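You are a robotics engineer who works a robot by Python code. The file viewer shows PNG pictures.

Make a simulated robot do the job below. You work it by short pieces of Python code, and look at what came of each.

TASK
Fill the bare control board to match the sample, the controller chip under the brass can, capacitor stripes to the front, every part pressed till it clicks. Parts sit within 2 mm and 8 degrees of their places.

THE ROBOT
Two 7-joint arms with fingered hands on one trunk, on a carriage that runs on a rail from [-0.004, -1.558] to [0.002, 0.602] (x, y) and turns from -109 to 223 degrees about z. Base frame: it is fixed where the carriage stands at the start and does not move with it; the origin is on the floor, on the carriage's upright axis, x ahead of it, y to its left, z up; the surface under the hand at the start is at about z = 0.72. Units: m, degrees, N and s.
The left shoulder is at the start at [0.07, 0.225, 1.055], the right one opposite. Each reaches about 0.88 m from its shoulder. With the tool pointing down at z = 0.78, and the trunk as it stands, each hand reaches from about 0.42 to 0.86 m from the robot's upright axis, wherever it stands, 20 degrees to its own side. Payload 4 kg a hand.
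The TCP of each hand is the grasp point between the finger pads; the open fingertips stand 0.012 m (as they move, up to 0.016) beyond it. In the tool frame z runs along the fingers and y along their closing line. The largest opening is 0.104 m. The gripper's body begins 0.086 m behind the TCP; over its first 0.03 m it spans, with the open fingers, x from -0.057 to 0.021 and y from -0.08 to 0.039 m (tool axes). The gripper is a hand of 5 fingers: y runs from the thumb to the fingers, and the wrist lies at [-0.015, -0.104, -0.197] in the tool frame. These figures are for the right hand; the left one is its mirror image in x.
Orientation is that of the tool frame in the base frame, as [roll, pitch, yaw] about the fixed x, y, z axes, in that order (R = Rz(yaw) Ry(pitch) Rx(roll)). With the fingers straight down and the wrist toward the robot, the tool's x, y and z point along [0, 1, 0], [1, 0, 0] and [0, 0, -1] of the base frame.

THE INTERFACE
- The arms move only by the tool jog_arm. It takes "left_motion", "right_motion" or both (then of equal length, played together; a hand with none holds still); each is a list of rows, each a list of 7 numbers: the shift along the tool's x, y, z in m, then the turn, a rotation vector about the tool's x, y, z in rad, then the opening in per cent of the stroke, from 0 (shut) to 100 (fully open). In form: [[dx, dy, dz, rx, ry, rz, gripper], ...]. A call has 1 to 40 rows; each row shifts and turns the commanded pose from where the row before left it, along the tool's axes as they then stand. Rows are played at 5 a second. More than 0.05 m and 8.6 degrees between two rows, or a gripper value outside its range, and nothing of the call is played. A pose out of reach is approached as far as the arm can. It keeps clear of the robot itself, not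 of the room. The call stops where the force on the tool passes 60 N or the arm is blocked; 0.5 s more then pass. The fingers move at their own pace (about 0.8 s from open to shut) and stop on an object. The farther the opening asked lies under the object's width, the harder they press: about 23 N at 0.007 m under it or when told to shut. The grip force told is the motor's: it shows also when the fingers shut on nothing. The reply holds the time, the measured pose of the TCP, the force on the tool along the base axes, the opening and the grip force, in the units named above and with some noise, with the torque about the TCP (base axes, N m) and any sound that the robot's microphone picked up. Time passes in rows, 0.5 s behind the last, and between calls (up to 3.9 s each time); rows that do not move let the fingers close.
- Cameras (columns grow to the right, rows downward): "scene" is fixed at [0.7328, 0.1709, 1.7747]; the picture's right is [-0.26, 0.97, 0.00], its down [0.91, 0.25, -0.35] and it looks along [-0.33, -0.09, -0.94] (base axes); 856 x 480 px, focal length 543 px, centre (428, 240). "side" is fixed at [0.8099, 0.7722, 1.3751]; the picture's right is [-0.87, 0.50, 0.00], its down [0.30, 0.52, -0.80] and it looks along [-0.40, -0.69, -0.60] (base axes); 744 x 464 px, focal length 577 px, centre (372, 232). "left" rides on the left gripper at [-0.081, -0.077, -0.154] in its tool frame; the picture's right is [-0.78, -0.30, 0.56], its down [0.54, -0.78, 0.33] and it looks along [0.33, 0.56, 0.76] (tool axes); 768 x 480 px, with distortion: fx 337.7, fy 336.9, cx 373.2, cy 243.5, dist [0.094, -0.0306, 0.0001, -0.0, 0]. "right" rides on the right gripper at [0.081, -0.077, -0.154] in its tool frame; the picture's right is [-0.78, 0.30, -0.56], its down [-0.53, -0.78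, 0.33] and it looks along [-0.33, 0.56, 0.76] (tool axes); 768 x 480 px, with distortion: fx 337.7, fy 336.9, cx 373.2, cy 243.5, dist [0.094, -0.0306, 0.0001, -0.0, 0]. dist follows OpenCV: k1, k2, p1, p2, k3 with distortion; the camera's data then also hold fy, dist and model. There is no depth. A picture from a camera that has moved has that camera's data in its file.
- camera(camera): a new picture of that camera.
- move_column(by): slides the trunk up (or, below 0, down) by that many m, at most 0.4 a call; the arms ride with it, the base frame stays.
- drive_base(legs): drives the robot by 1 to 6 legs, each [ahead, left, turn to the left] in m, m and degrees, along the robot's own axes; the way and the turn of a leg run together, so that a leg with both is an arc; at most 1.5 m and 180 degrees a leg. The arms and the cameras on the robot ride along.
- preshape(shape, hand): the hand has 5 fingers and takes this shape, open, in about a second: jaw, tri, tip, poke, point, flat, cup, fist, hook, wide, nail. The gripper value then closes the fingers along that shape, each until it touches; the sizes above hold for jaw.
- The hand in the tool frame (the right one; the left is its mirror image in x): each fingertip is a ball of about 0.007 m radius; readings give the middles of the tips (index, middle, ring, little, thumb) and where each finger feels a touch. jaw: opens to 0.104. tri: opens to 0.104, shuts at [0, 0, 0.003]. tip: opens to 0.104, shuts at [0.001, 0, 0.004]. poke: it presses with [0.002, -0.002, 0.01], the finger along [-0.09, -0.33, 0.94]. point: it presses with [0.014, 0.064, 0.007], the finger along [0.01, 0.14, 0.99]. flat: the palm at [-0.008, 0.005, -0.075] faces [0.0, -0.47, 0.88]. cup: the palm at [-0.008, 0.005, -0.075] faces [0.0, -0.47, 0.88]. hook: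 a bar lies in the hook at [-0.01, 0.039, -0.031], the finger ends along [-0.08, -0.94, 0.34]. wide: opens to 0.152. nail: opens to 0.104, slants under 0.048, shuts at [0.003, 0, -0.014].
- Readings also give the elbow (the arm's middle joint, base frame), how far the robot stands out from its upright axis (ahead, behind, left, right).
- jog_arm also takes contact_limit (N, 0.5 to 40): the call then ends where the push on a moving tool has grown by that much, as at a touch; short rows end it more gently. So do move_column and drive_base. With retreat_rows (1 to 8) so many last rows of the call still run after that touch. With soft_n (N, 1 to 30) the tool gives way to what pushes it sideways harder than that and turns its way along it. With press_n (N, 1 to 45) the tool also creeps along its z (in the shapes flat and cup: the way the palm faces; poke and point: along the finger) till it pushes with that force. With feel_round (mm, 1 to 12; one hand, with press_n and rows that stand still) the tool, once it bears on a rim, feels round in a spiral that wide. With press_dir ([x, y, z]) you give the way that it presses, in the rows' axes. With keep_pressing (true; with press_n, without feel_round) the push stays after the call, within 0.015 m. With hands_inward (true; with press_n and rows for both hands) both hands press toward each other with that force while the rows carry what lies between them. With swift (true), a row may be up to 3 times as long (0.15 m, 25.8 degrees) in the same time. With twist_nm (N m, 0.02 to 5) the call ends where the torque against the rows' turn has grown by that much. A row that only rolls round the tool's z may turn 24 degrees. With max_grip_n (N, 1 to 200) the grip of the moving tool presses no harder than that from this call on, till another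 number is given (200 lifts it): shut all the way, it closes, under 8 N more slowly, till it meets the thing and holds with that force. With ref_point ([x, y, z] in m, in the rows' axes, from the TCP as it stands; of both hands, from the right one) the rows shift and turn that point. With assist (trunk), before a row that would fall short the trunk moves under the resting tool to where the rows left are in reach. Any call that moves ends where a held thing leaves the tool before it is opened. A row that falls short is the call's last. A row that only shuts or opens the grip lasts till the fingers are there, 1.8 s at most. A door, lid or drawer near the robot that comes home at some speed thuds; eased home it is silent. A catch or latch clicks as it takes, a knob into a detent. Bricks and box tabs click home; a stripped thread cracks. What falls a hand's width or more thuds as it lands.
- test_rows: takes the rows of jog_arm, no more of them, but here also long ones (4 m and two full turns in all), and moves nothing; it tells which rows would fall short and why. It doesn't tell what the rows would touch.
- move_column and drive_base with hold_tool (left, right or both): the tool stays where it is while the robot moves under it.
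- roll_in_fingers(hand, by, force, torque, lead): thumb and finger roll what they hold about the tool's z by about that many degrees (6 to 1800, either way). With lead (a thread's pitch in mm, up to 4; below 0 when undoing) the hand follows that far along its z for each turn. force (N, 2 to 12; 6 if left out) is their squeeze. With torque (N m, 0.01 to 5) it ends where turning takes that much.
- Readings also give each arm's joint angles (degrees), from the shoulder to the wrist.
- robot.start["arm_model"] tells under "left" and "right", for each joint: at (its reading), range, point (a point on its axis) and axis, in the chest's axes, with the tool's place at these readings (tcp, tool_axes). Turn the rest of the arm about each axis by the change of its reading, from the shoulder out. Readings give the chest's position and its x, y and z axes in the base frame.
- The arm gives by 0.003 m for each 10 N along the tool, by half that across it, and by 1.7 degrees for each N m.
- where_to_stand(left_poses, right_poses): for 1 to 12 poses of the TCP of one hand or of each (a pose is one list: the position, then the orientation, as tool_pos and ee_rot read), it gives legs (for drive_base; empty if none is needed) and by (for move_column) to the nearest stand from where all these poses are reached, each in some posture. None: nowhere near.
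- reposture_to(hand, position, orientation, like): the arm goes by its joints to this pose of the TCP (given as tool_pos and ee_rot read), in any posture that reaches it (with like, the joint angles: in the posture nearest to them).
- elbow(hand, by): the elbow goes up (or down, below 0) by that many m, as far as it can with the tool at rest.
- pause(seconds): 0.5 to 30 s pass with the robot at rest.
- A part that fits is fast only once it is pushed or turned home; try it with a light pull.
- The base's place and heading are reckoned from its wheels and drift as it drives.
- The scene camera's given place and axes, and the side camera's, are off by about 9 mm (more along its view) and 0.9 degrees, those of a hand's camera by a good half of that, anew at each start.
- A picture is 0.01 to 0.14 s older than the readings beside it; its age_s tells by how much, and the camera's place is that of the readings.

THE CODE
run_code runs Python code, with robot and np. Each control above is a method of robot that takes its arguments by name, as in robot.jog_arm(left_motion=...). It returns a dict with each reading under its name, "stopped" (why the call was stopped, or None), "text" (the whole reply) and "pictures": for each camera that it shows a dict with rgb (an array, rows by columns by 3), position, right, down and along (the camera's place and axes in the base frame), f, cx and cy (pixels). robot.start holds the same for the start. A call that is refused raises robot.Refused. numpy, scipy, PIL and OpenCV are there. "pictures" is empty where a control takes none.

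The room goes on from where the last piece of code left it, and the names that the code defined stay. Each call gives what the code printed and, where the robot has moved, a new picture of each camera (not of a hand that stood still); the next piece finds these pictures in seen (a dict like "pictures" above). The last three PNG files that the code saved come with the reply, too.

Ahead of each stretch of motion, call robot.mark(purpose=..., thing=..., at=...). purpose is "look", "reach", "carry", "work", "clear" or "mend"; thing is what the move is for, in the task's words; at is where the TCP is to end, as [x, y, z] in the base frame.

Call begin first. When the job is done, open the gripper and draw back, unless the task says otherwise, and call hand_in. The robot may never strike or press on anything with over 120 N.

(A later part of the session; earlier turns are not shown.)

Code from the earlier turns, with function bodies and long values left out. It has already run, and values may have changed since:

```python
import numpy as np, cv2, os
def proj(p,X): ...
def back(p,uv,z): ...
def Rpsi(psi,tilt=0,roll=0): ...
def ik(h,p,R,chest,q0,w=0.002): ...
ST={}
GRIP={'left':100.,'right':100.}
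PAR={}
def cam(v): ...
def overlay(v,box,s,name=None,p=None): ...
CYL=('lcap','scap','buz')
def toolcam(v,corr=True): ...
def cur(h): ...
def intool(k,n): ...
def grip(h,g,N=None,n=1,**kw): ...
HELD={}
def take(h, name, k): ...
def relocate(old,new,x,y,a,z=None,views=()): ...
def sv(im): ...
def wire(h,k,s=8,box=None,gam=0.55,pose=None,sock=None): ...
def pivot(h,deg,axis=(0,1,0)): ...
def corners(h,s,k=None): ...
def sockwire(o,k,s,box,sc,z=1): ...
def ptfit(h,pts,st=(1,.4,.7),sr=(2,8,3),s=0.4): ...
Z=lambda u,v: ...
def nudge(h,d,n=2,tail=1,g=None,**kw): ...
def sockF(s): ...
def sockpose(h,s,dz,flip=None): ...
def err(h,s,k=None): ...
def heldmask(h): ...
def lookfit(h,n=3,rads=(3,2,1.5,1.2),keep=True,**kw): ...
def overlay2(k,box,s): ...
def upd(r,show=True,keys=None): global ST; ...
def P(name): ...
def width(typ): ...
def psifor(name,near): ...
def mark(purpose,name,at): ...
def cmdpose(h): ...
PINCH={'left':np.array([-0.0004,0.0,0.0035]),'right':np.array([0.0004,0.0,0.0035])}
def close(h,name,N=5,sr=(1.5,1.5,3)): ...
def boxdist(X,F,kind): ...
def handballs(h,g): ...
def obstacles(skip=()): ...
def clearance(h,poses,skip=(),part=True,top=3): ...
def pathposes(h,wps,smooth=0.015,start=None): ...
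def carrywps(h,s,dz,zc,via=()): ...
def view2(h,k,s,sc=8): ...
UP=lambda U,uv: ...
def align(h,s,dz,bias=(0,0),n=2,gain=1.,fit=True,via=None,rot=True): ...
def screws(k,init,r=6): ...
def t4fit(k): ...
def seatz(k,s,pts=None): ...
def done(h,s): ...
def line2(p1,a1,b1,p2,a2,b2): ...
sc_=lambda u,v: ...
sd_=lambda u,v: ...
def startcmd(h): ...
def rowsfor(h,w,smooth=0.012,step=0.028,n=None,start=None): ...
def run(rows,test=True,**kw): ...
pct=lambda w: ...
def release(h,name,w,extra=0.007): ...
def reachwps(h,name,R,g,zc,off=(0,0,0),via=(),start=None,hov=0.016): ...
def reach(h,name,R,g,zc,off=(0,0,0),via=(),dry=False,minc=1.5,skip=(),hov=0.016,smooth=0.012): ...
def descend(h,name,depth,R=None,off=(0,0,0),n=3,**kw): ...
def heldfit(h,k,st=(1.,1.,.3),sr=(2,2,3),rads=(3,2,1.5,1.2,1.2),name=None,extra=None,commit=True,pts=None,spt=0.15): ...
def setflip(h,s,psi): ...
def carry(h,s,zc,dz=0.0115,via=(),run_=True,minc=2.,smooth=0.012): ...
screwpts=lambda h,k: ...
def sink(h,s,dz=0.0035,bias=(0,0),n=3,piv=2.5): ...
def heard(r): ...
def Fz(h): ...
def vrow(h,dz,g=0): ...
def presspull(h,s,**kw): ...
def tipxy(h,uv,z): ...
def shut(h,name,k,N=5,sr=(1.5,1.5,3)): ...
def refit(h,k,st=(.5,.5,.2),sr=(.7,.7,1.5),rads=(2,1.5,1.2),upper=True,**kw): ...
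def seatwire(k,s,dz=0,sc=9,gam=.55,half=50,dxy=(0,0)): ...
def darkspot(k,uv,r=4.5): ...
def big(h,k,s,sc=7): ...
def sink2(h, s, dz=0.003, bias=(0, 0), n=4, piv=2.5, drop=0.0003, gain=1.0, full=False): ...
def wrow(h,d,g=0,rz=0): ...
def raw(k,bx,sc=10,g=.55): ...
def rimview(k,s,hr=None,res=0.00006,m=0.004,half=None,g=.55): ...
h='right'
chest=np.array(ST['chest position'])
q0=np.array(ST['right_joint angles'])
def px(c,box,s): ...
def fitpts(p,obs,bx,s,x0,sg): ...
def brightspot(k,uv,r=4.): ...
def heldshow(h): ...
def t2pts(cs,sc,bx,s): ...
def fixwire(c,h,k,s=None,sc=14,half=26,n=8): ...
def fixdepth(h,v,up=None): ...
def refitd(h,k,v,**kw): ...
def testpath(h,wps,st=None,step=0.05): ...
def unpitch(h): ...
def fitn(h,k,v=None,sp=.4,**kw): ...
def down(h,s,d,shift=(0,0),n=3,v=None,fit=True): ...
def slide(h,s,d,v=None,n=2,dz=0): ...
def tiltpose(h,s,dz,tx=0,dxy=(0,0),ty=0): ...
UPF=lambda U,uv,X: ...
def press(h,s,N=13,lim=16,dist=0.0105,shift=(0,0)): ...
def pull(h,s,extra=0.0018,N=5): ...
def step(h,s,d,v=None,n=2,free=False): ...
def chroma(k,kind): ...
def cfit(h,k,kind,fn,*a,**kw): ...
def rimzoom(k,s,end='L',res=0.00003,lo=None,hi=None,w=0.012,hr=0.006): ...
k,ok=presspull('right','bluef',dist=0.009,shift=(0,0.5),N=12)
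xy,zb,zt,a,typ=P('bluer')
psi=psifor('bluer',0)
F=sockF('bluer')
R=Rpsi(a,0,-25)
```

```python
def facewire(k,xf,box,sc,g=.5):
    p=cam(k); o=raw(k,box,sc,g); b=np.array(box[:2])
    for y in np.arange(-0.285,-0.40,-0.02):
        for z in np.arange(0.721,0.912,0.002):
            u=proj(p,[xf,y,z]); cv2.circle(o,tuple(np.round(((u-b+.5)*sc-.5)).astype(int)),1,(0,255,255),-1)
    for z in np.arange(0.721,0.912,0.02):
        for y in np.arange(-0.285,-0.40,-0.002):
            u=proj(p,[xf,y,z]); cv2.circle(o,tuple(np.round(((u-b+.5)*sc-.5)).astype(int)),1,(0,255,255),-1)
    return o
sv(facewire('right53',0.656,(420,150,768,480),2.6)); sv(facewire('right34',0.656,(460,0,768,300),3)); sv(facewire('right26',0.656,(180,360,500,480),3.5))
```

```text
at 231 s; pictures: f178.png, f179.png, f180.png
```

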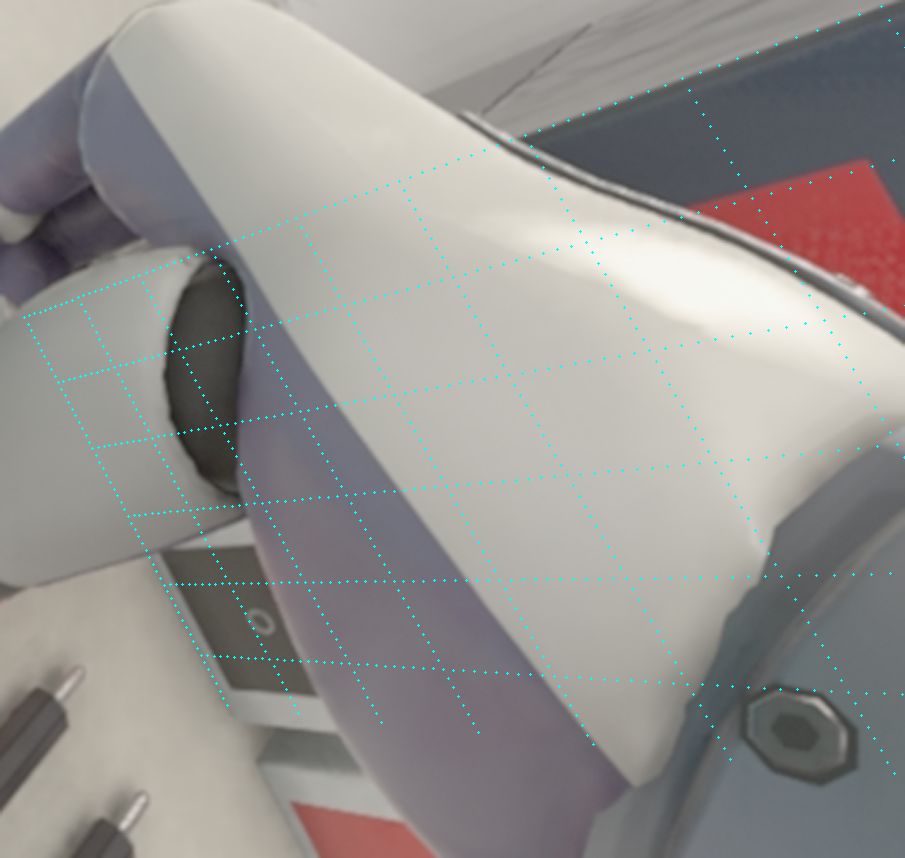

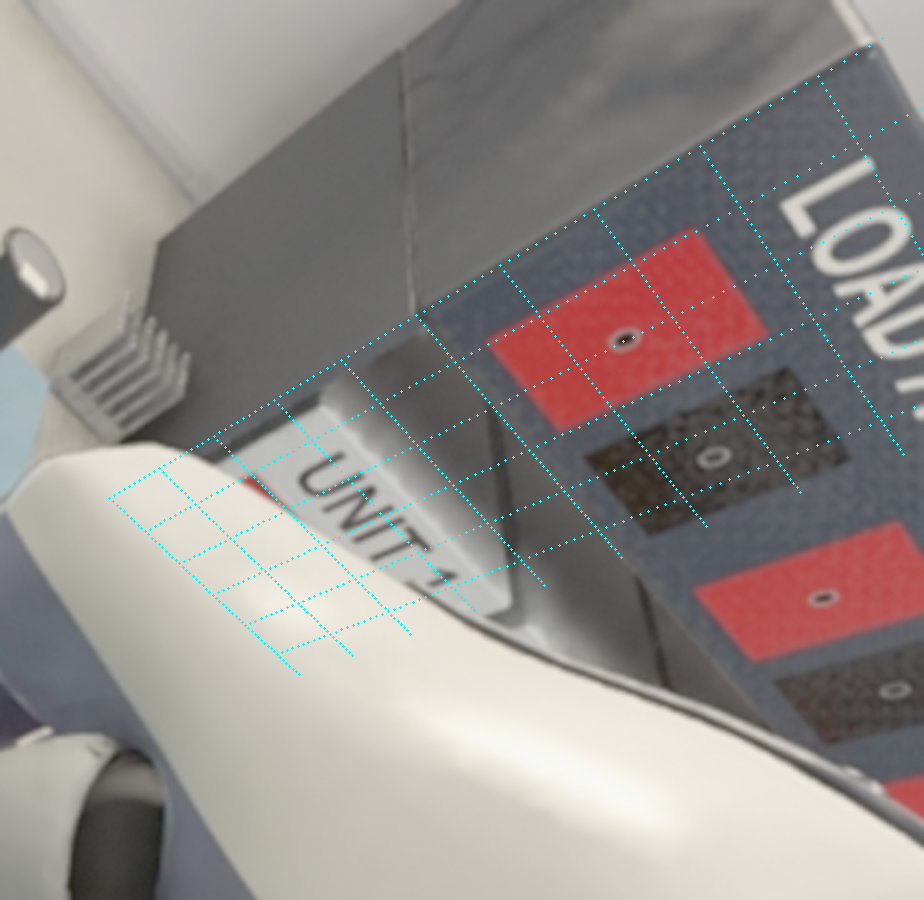

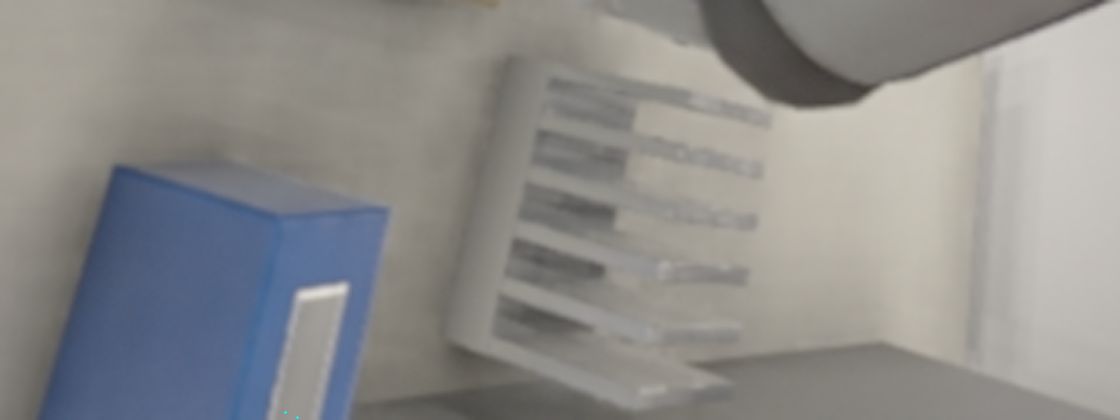

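```python
Rr=Rpsi(P('bluer')[3],0,-28)
k=reach('right','bluer',Rr,pct(0.028+0.008),0.806,skip=['B_bluef','B_t2'],hov=0.016,minc=5)
sv(overlay(k,(200,150,560,480),2.8))
```

```text
clearance right [(9.5, 'P_bluer', (50, 0)), (10.4, 'instr', (50, 17)), (17.9, 'mat', (0, 6))]
t 235.5 | right pos [0.6275, -0.2756, 0.7633] rot [-179.5, 28.0, -175.6] F [-0.5, 0.9, -0.6] w 0.031 gf 0.1 tips [0.0005, 0.0241, 0.005] [-0.0002, -0.0239, 0.0032] touch None || right joints allow a turn about the tool's z of: [130.0, -220.0]
right64 tcp [ 626.8 -275.8  764.3] eul [-179.55   27.82 -175.56] | corr [-0.1 -1.1  0.1] reading-true [ 0.7  0.2 -1. ] n 436 med 0.23
top in tool (array([ 5.1,  1.2, 17.6]), np.float64(270.1))
at 236 s; pictures: scene, right, side, f181.png, f182.png
```

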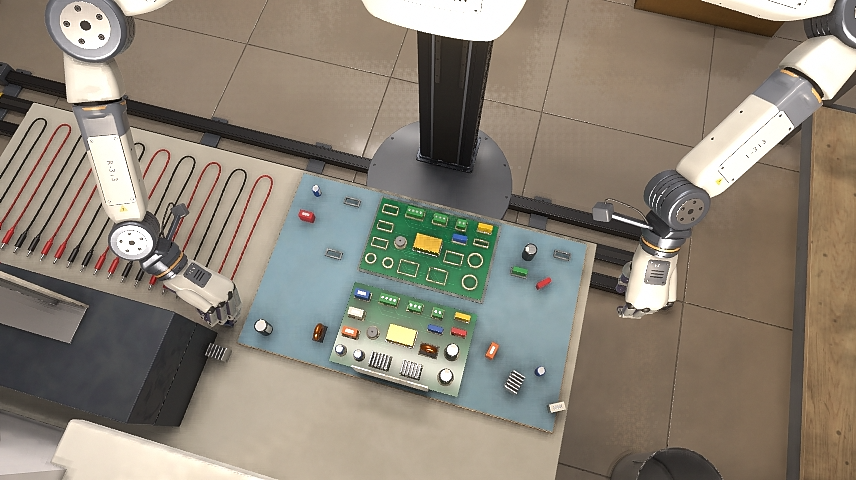

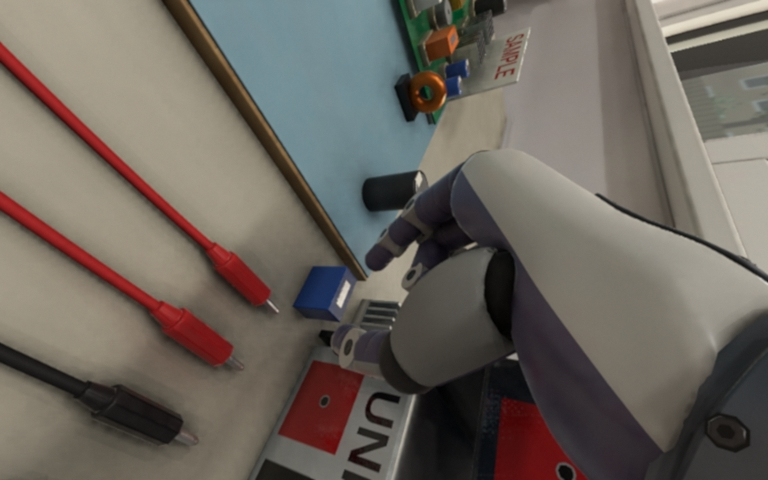

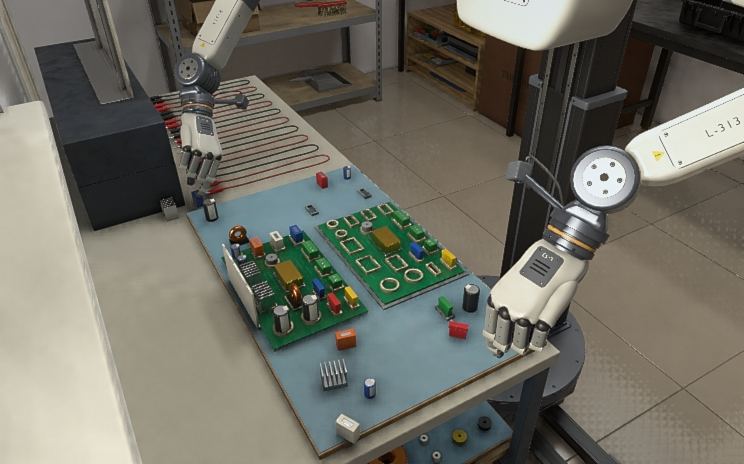

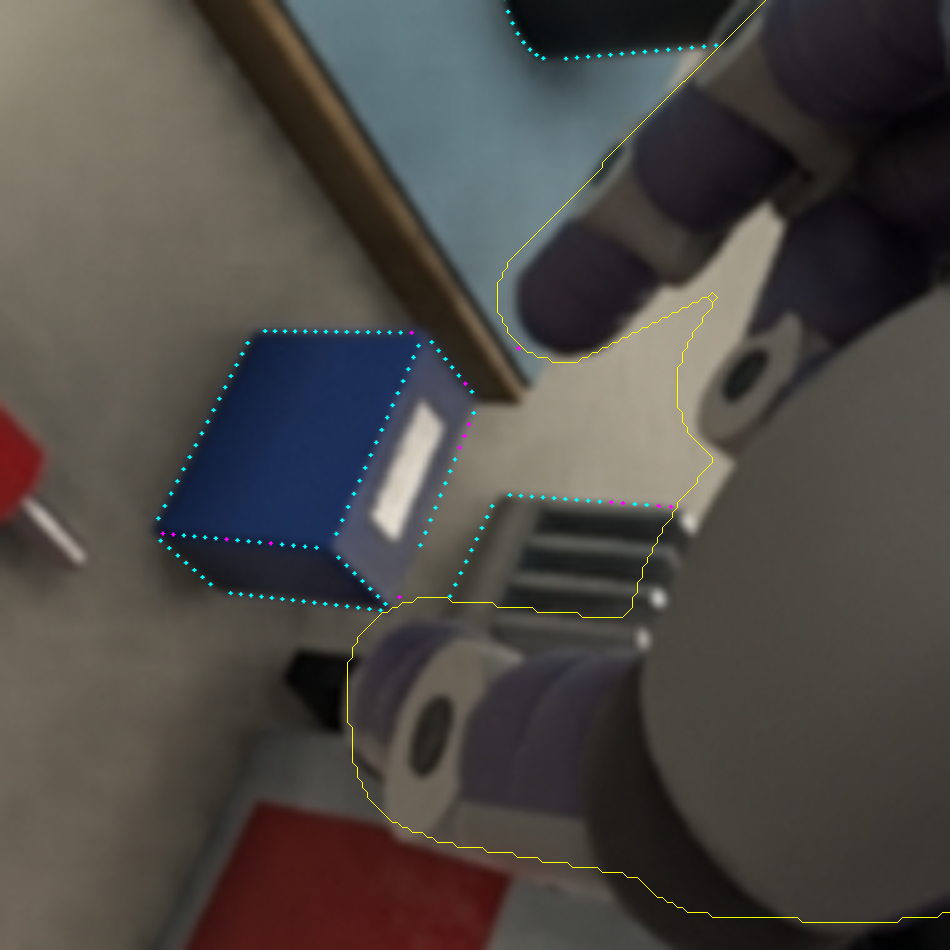

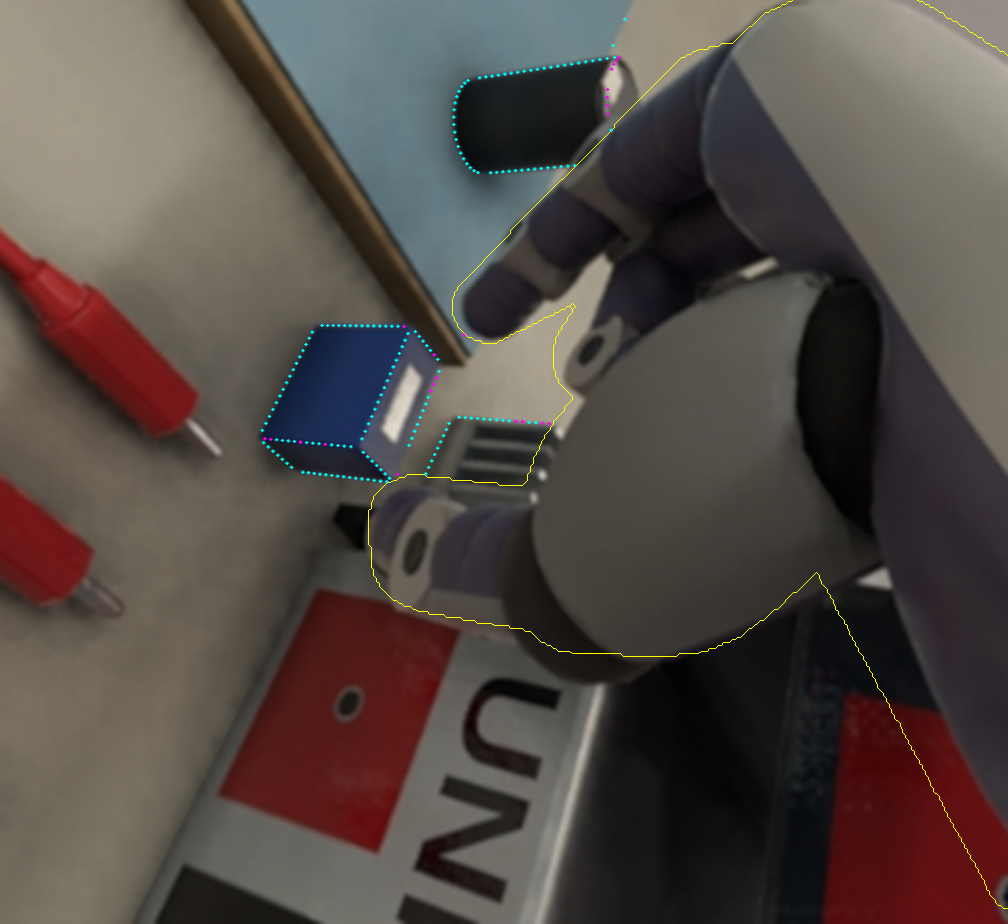

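```python
E=back(cam(k),np.array([px(c,(200,150),2.8) for c in [(140,905),(230,730),(310,570)]]),PAR['z.table']); print(np.round(E*1000,1))
if E[:,0].min()>0.650:
    Rr=Rpsi(P('bluer')[3],0,-28)
    descend('right','bluer',0.007,R=Rr,contact_limit=2.5,off=(-0.0003,-0.0003,0))
    k=lookfit('right'); print('top in tool',intool(k,'P_bluer'),P('bluer')); sv(overlay(k,(290,230,420,370),7))
    t,R=toolcam(k); clearance(h,[(t,R,0.033)]); print('pinch pt',np.round((t+R@PINCH[h])*1000,1))
```

```text
[[ 655.6 -362.   720.7]
 [ 656.3 -333.6  720.7]
 [ 656.4 -300.9  720.7]]
clearance right [(6.0, 'mat', (50, 1)), (10.7, 'instr', (36, 17)), (14.1, 'plug', (50, 6))]
t 236.8 | right pos [0.6294, -0.2756, 0.7424] rot [179.9, 28.3, -175.3] F [0.9, 0.1, -0.4] w 0.031 gf 0.1 tips [0.0005, 0.0241, 0.005] [-0.0002, -0.0239, 0.0032] touch None || right joints allow a turn about the tool's z of: [120.0, -220.0]
right65 tcp [ 629.5 -276.1  742.4] eul [ 179.77   28.2  -175.39] | corr [-0.3 -0.6  0.7] reading-true [-0.1  0.5 -0. ] n 375 med 0.22
top in tool (array([-2.8,  1.7, -3.1]), np.float64(269.9)) (array([ 0.63038833, -0.27434475]), np.float64(0.7207747192990076), np.float64(0.746491321161115), np.float64(94.53883235774347), 'relay')
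clearance right [(0.5, 'P_bluer', (0, 0)), (7.6, 'mat', (0, 2)), (9.2, 'instr', (0, 17))]
pinch pt [ 631.2 -276.   739.3]
at 237 s; pictures: scene, right, side, f183.png
```

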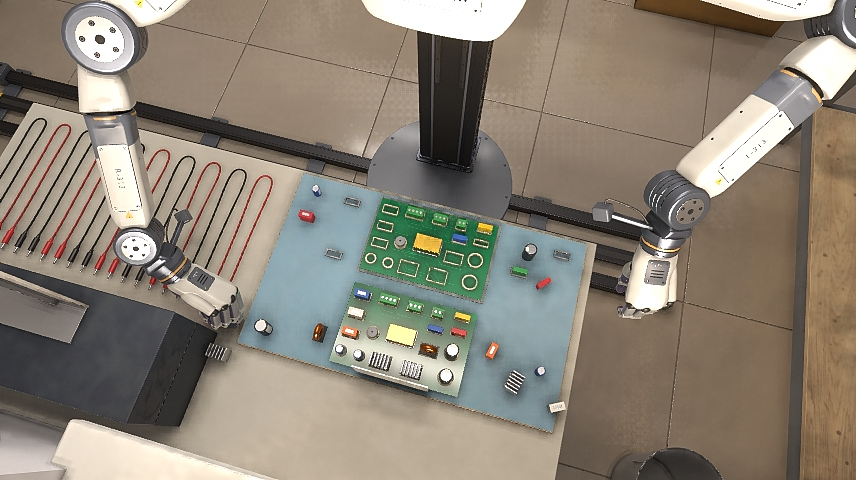

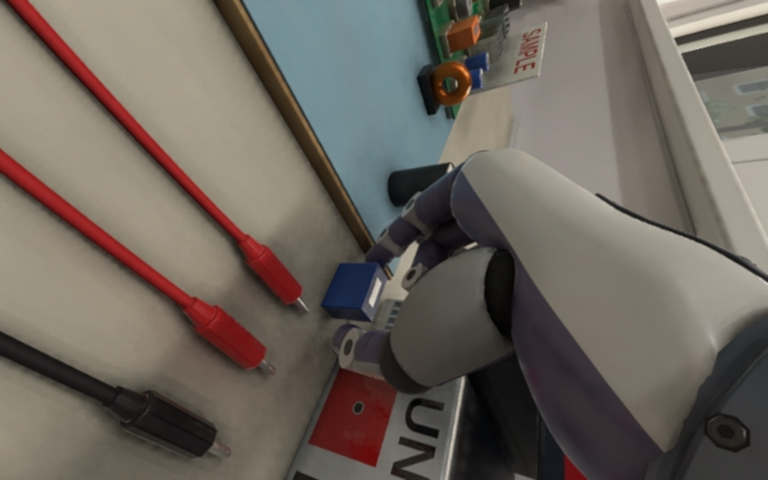

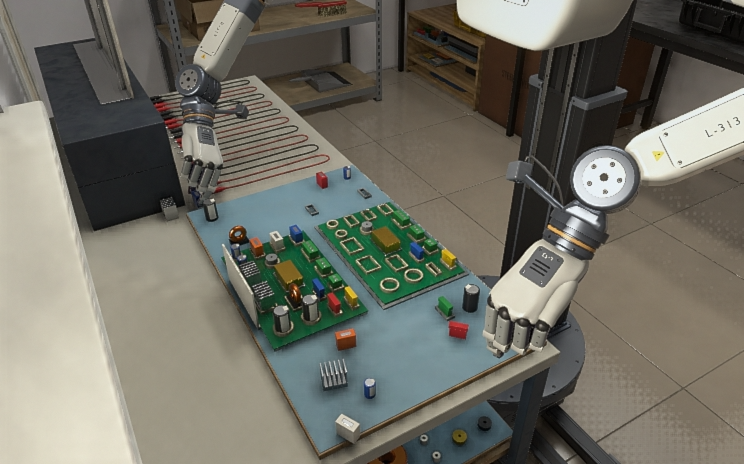

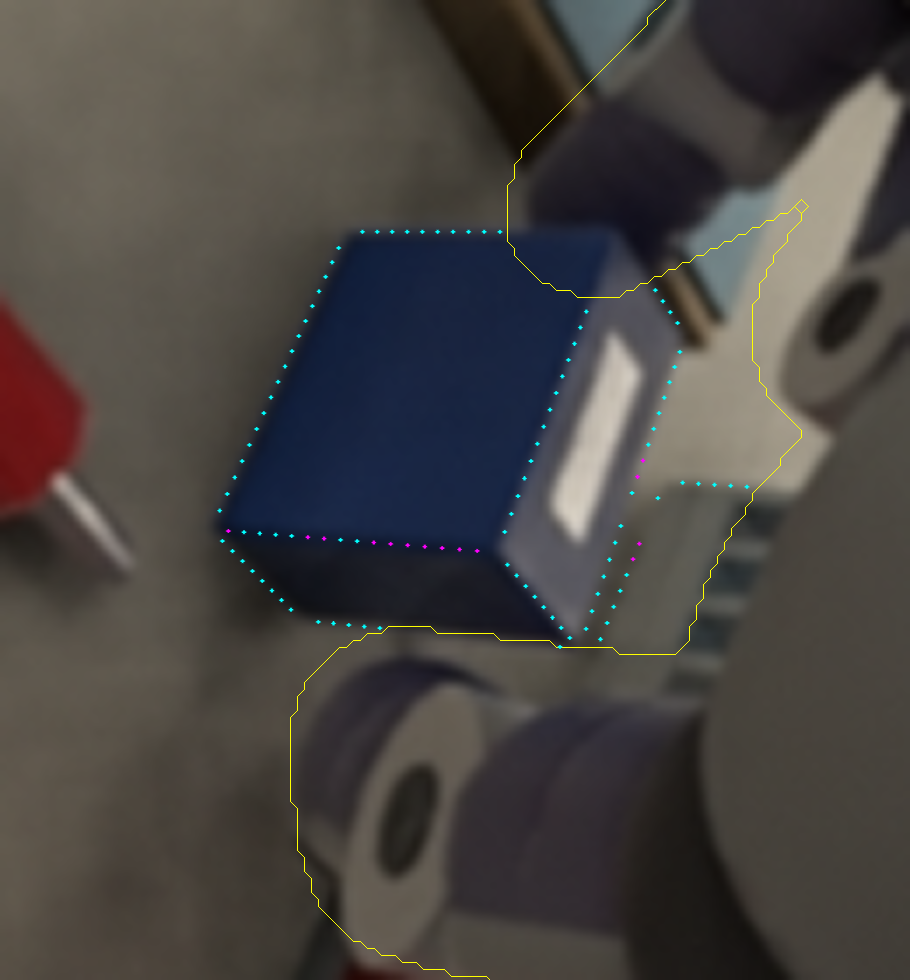

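```python
def shut2(h,name,k,d,N=5,sr=(2,1.5,3)):
    take(h,name,k); H=HELD[h]; H['p']=H['p']-toolcam(k)[1].T@(np.array(d)/1000)
    run({h:[wrow(h,d,g=GRIP[h]*0.95),[0]*7,[0]*7,[0]*7]},test=False,max_grip_n=N)
    if ST[h+'_grasp_force']<3: grip(h,0,N)
    k=lookfit(h,keep=False); sv(heldfit(h,k,st=(1,1.5,.3),sr=sr if H['typ'] not in CYL else (sr[0],sr[1],.01),rads=(3.5,2.5,1.5,1.2,1.2))); return k
k=shut2('right','bluer',k,(-0.4,1.6,0)); setflip('right','bluer',90); V0=-HELD[h]['R'][:,2]@HELD[h]['p']; print(V0)
```

```text
held bluer bottom [ 9.35  1.64 19.53] turned since grasp (part axes) [0. 0. 0.]
t 238.5 | right pos [0.6301, -0.2743, 0.7431] rot [179.9, 28.3, -175.3] F [0.1, -0.11, -0.07] w 0.0196 gf 5.3 tips [0.0002, 0.0165, 0.0039] [0.0003, -0.0216, 0.0033] touch [[0.0, 0.013, 0.0047], None, None, None, [0.0, -0.0154, 0.003]] || right joints allow a turn about the tool's z of: [120.0, -220.0]
right66 tcp [ 630.1 -274.1  742.2] eul [ 179.83   28.27 -175.32] | corr [-0.2 -0.1  1.3] reading-true [-0.  -0.2  0.9] n 270 med 0.24
heldfit d [-0.52 -0.82  0.26] [-0.1 -0.3  0.2] sd [0.13 0.15 0.27] [0.4 0.4 0.4] n 121 med 0.13
held bluer bottom [ 8.5  -0.75 19.97] turned since grasp (part axes) [-0.3 -0.2 -0.1]
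flip 0 psi at socket -269.8
0.02162610964450374
at 238 s; pictures: scene, right, side, f184.png
```

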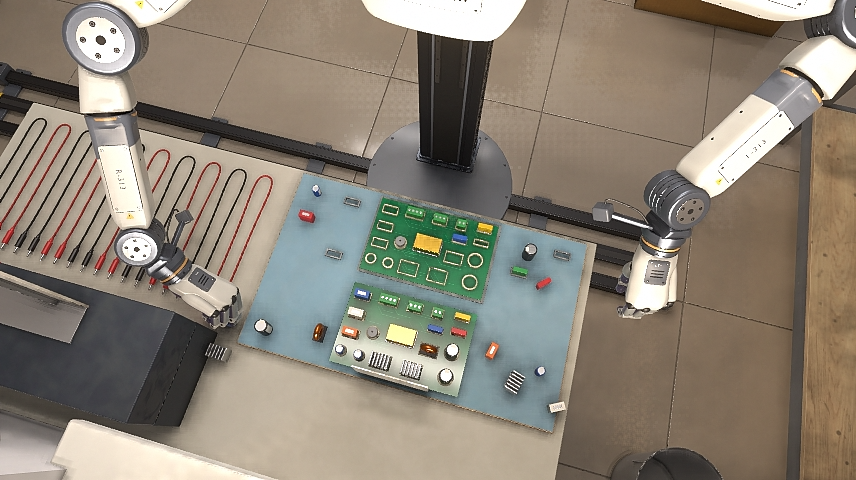

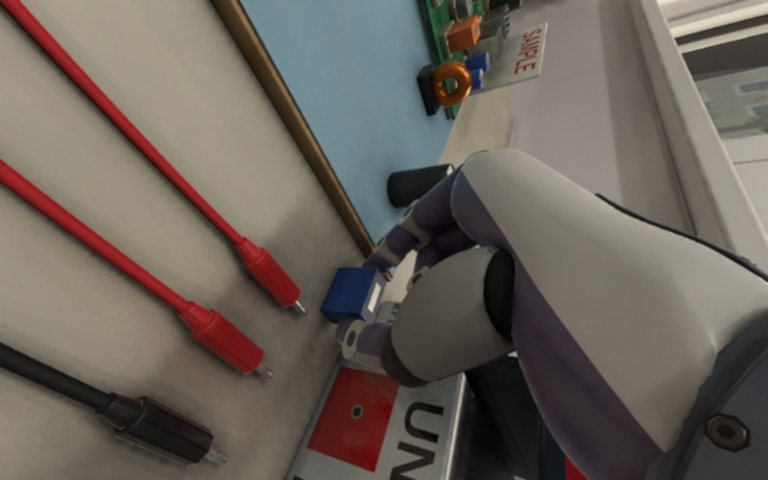

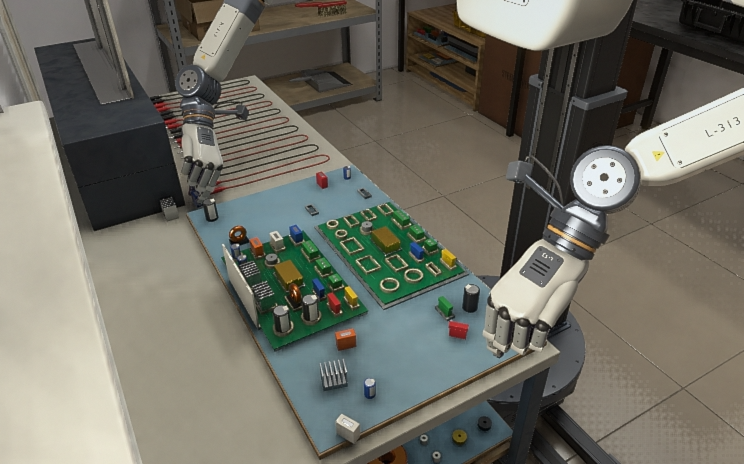

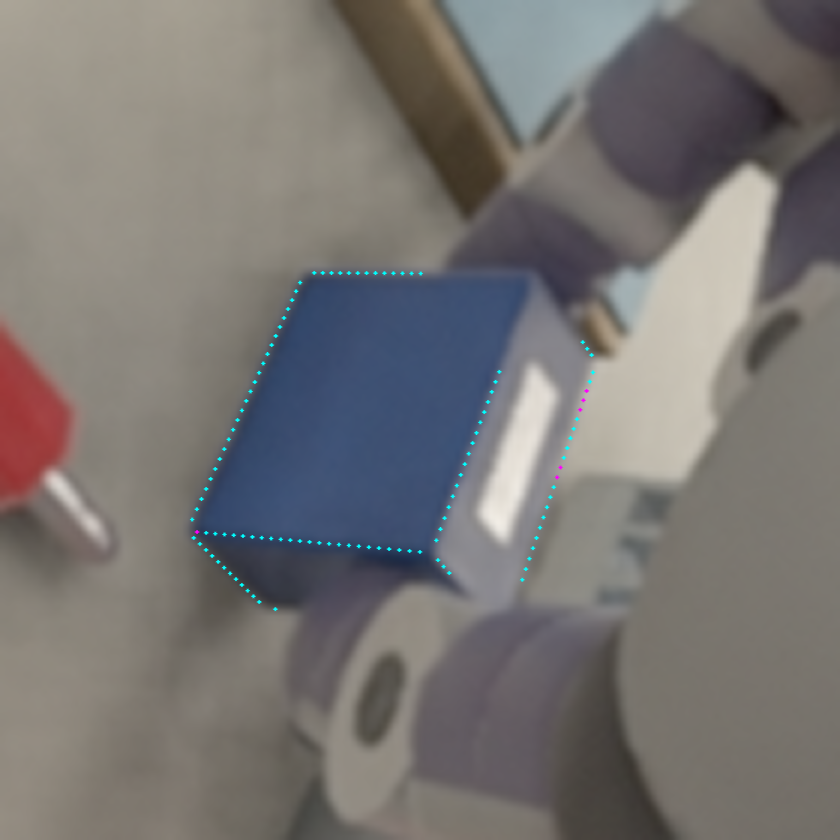

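```python
k=carry('right','bluer',0.800,dz=0.012)
fitn(h,k,V0,sp=1.5); err(h,'bluer'); sv(big(h,k,'bluer')); sv(fixwire('side',h,k,'bluer')); sv(fixwire('scene',h,k,'bluer',half=20,sc=18))
```

```text
clearance right [(10.1, 'instr', (0, 17)), (14.5, 'B_t4', (48, 2)), (16.9, 'plug', (0, 29))]
t 242.5 | right pos [0.3211, -0.0262, 0.7763] rot [179.9, 27.7, -179.8] F [-0.14, 0.22, -0.47] w 0.0195 gf 4.6 tips [0.0002, 0.0165, 0.0039] [0.0003, -0.0216, 0.0033] touch [[-0.0007, 0.0127, 0.0053], None, None, None, [-0.0005, -0.0147, 0.0028]] || right joints allow a turn about the tool's z of: [190.0, -120.0]
right67 tcp [321.8 -26.4 775.2] eul [ 179.88   27.73 -179.9 ] | corr [ 0.3 -0.4 -0.9] reading-true [-0.7  0.2  1.1] n 1179 med 0.31
heldfit d [ 0.36 -0.41  0.07] [ 0.2 -0.4  0.3] sd [0.18 0.23 0.28] [0.6 0.6 0.7] n 50 med 0.41
held bluer bottom [ 8.74 -1.17 20.1 ] turned since grasp (part axes) [-0.8 -0.1 -0.5]
>> bluer: bottom - socket (mm) [-1.23  1.56 12.52] rot [ 0.  -0.3 -0.4]
heldfit d [ 0.66 -0.27  0.07] [ 3.1  0.8 -1.9] sd [0.14 0.18 0.24] [0.6 0.5 0.5] n 88 med 0.37
held bluer bottom [ 9.8  -2.61 19.83] turned since grasp (part axes) [ 0.8  3.5 -0.3]
held bluer bottom [10.21 -3.06 18.89] turned since grasp (part axes) [ 0.8  3.5 -0.3]
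>> bluer: bottom - socket (mm) [-3.08 -0.35 12.9 ] rot [-3.6  1.3 -0.2]
at 243 s; pictures: scene, right, side, f186.png, f187.png, f188.png
```

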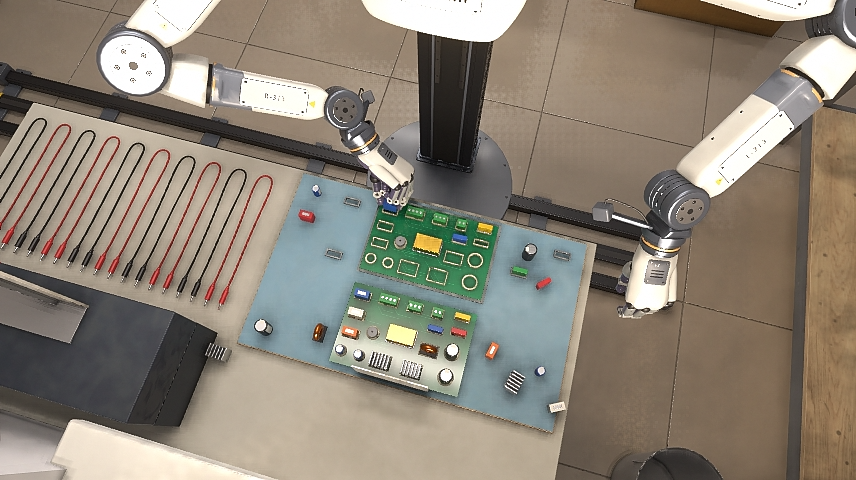

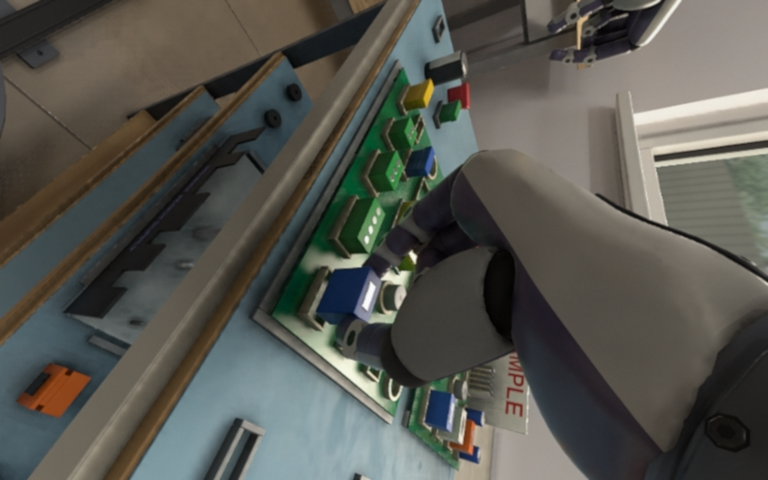

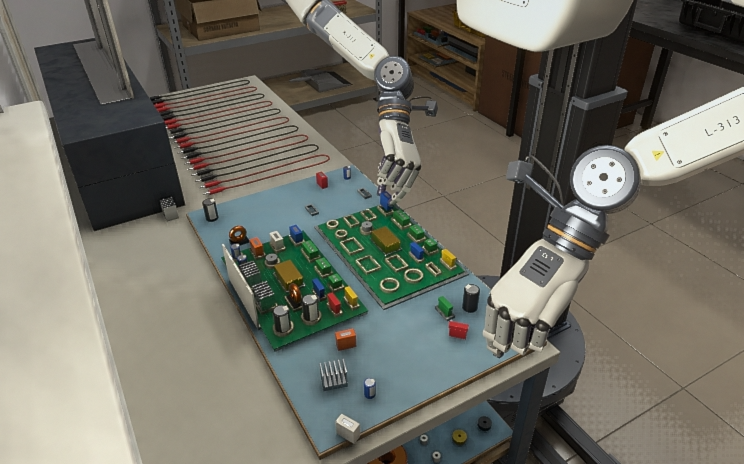

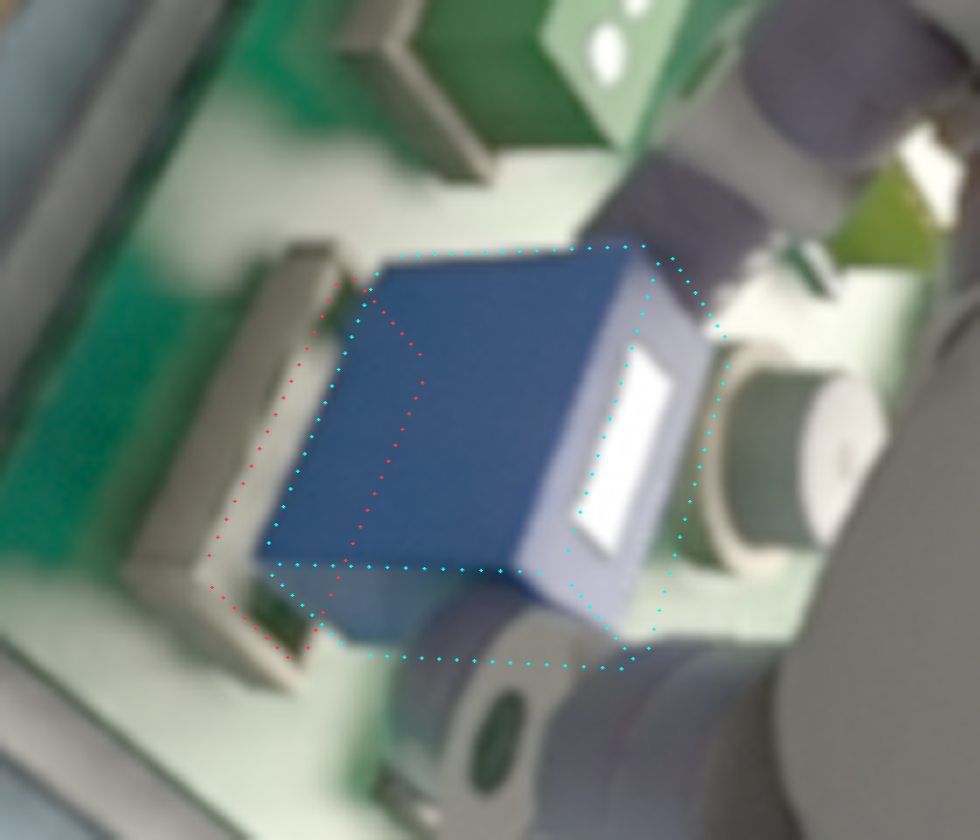

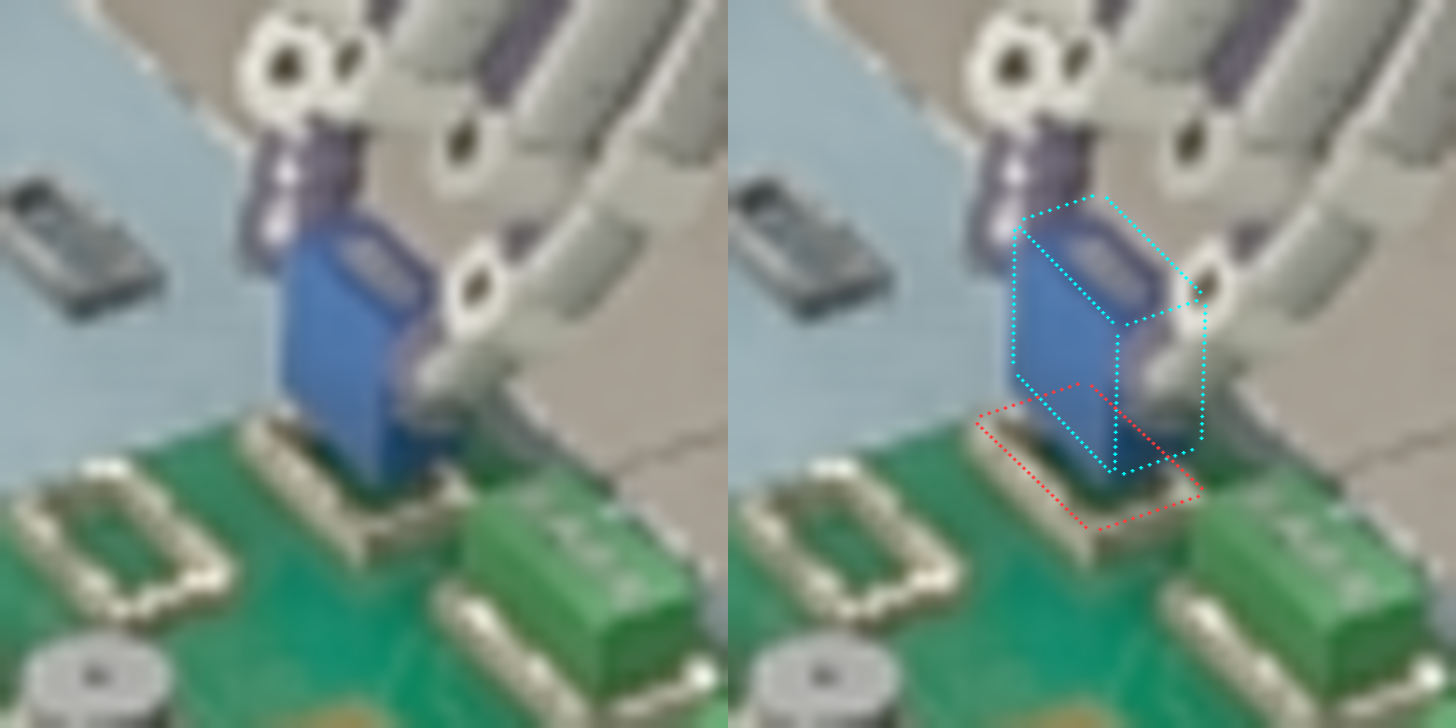

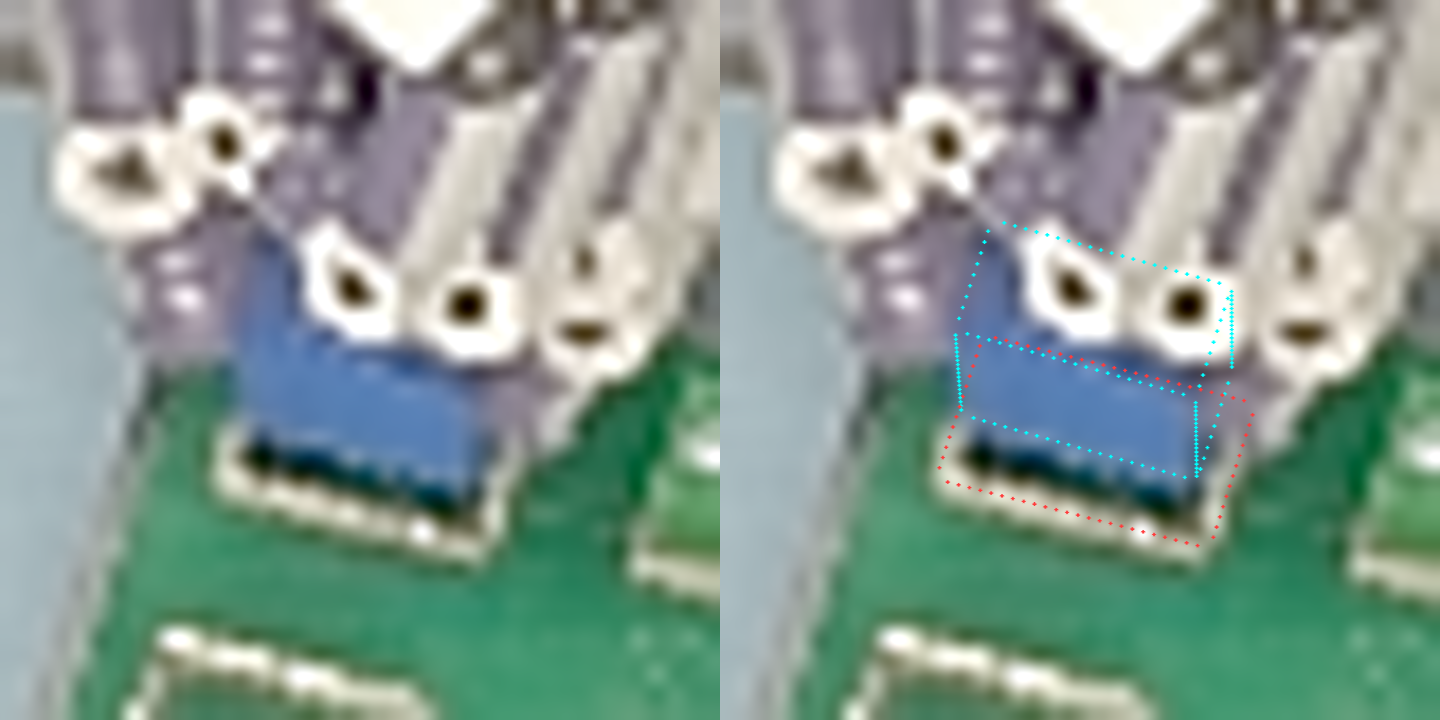

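```python
def boxpts(typ,d,bx,s):
    L,W,Hh=PAR[typ+'.L'],PAR[typ+'.W'],PAR[typ+'.H']
    return [(np.array([a*L/2,b*W/2,c*Hh]),px(q,bx,s)) for (a,b,c),q in d.items()]
ptfit(h,boxpts('relay',{(1,1,1):(635,247),(-1,1,1):(513,573),(1,-1,1):(712,343),(1,1,0):(384,265),(-1,1,0):(256,556),(-1,-1,0):(352,640)},(280,232),7),st=(2,2,2),sr=(8,8,8)); err(h,'bluer')
heldfit(h,k,st=(1,1,1),sr=(2,2,2),rads=(1.5,1.2,1.2)); print(-HELD[h]['R'][:,2]@HELD[h]['p'],V0); err(h,'bluer'); fixdepth(h,V0); err(h,'bluer')
sv(big(h,k,'bluer')); sv(fixwire('side',h,k,'bluer')); sv(fixwire('scene',h,k,'bluer',half=20,sc=18))
```

```text
res [-0.3  0.2  0.2 -0.3  0.6  0.3 -0.1 -0.8 -0.5  0.3  0.3  0.3] [-1.03  2.22  5.75]
held bluer bottom [ 7.71  0.3  25.69] turned since grasp (part axes) [-4.5 -0.2  1.4]
>> bluer: bottom - socket (mm) [2.28 3.04 8.05] rot [ 0.1 -4.   1.4]
heldfit d [ 0.46 -0.36 -0.66] [0.8 0.  0.2] sd [0.23 0.24 0.49] [0.5 0.4 0.4] n 122 med 0.13
held bluer bottom [ 8.17 -0.36 25.03] turned since grasp (part axes) [-4.5  0.5  0.9]
0.026205298916783522 0.02162610964450374
>> bluer: bottom - socket (mm) [1.56 2.38 8.42] rot [-0.6 -4.   0.9]
held bluer bottom [10.81 -3.33 18.83] turned since grasp (part axes) [-4.5  0.5  0.9]
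>> bluer: bottom - socket (mm) [-3.65 -0.61 12.68] rot [-0.6 -4.   0.9]
at 243 s; pictures: f189.png, f190.png, f191.png
```

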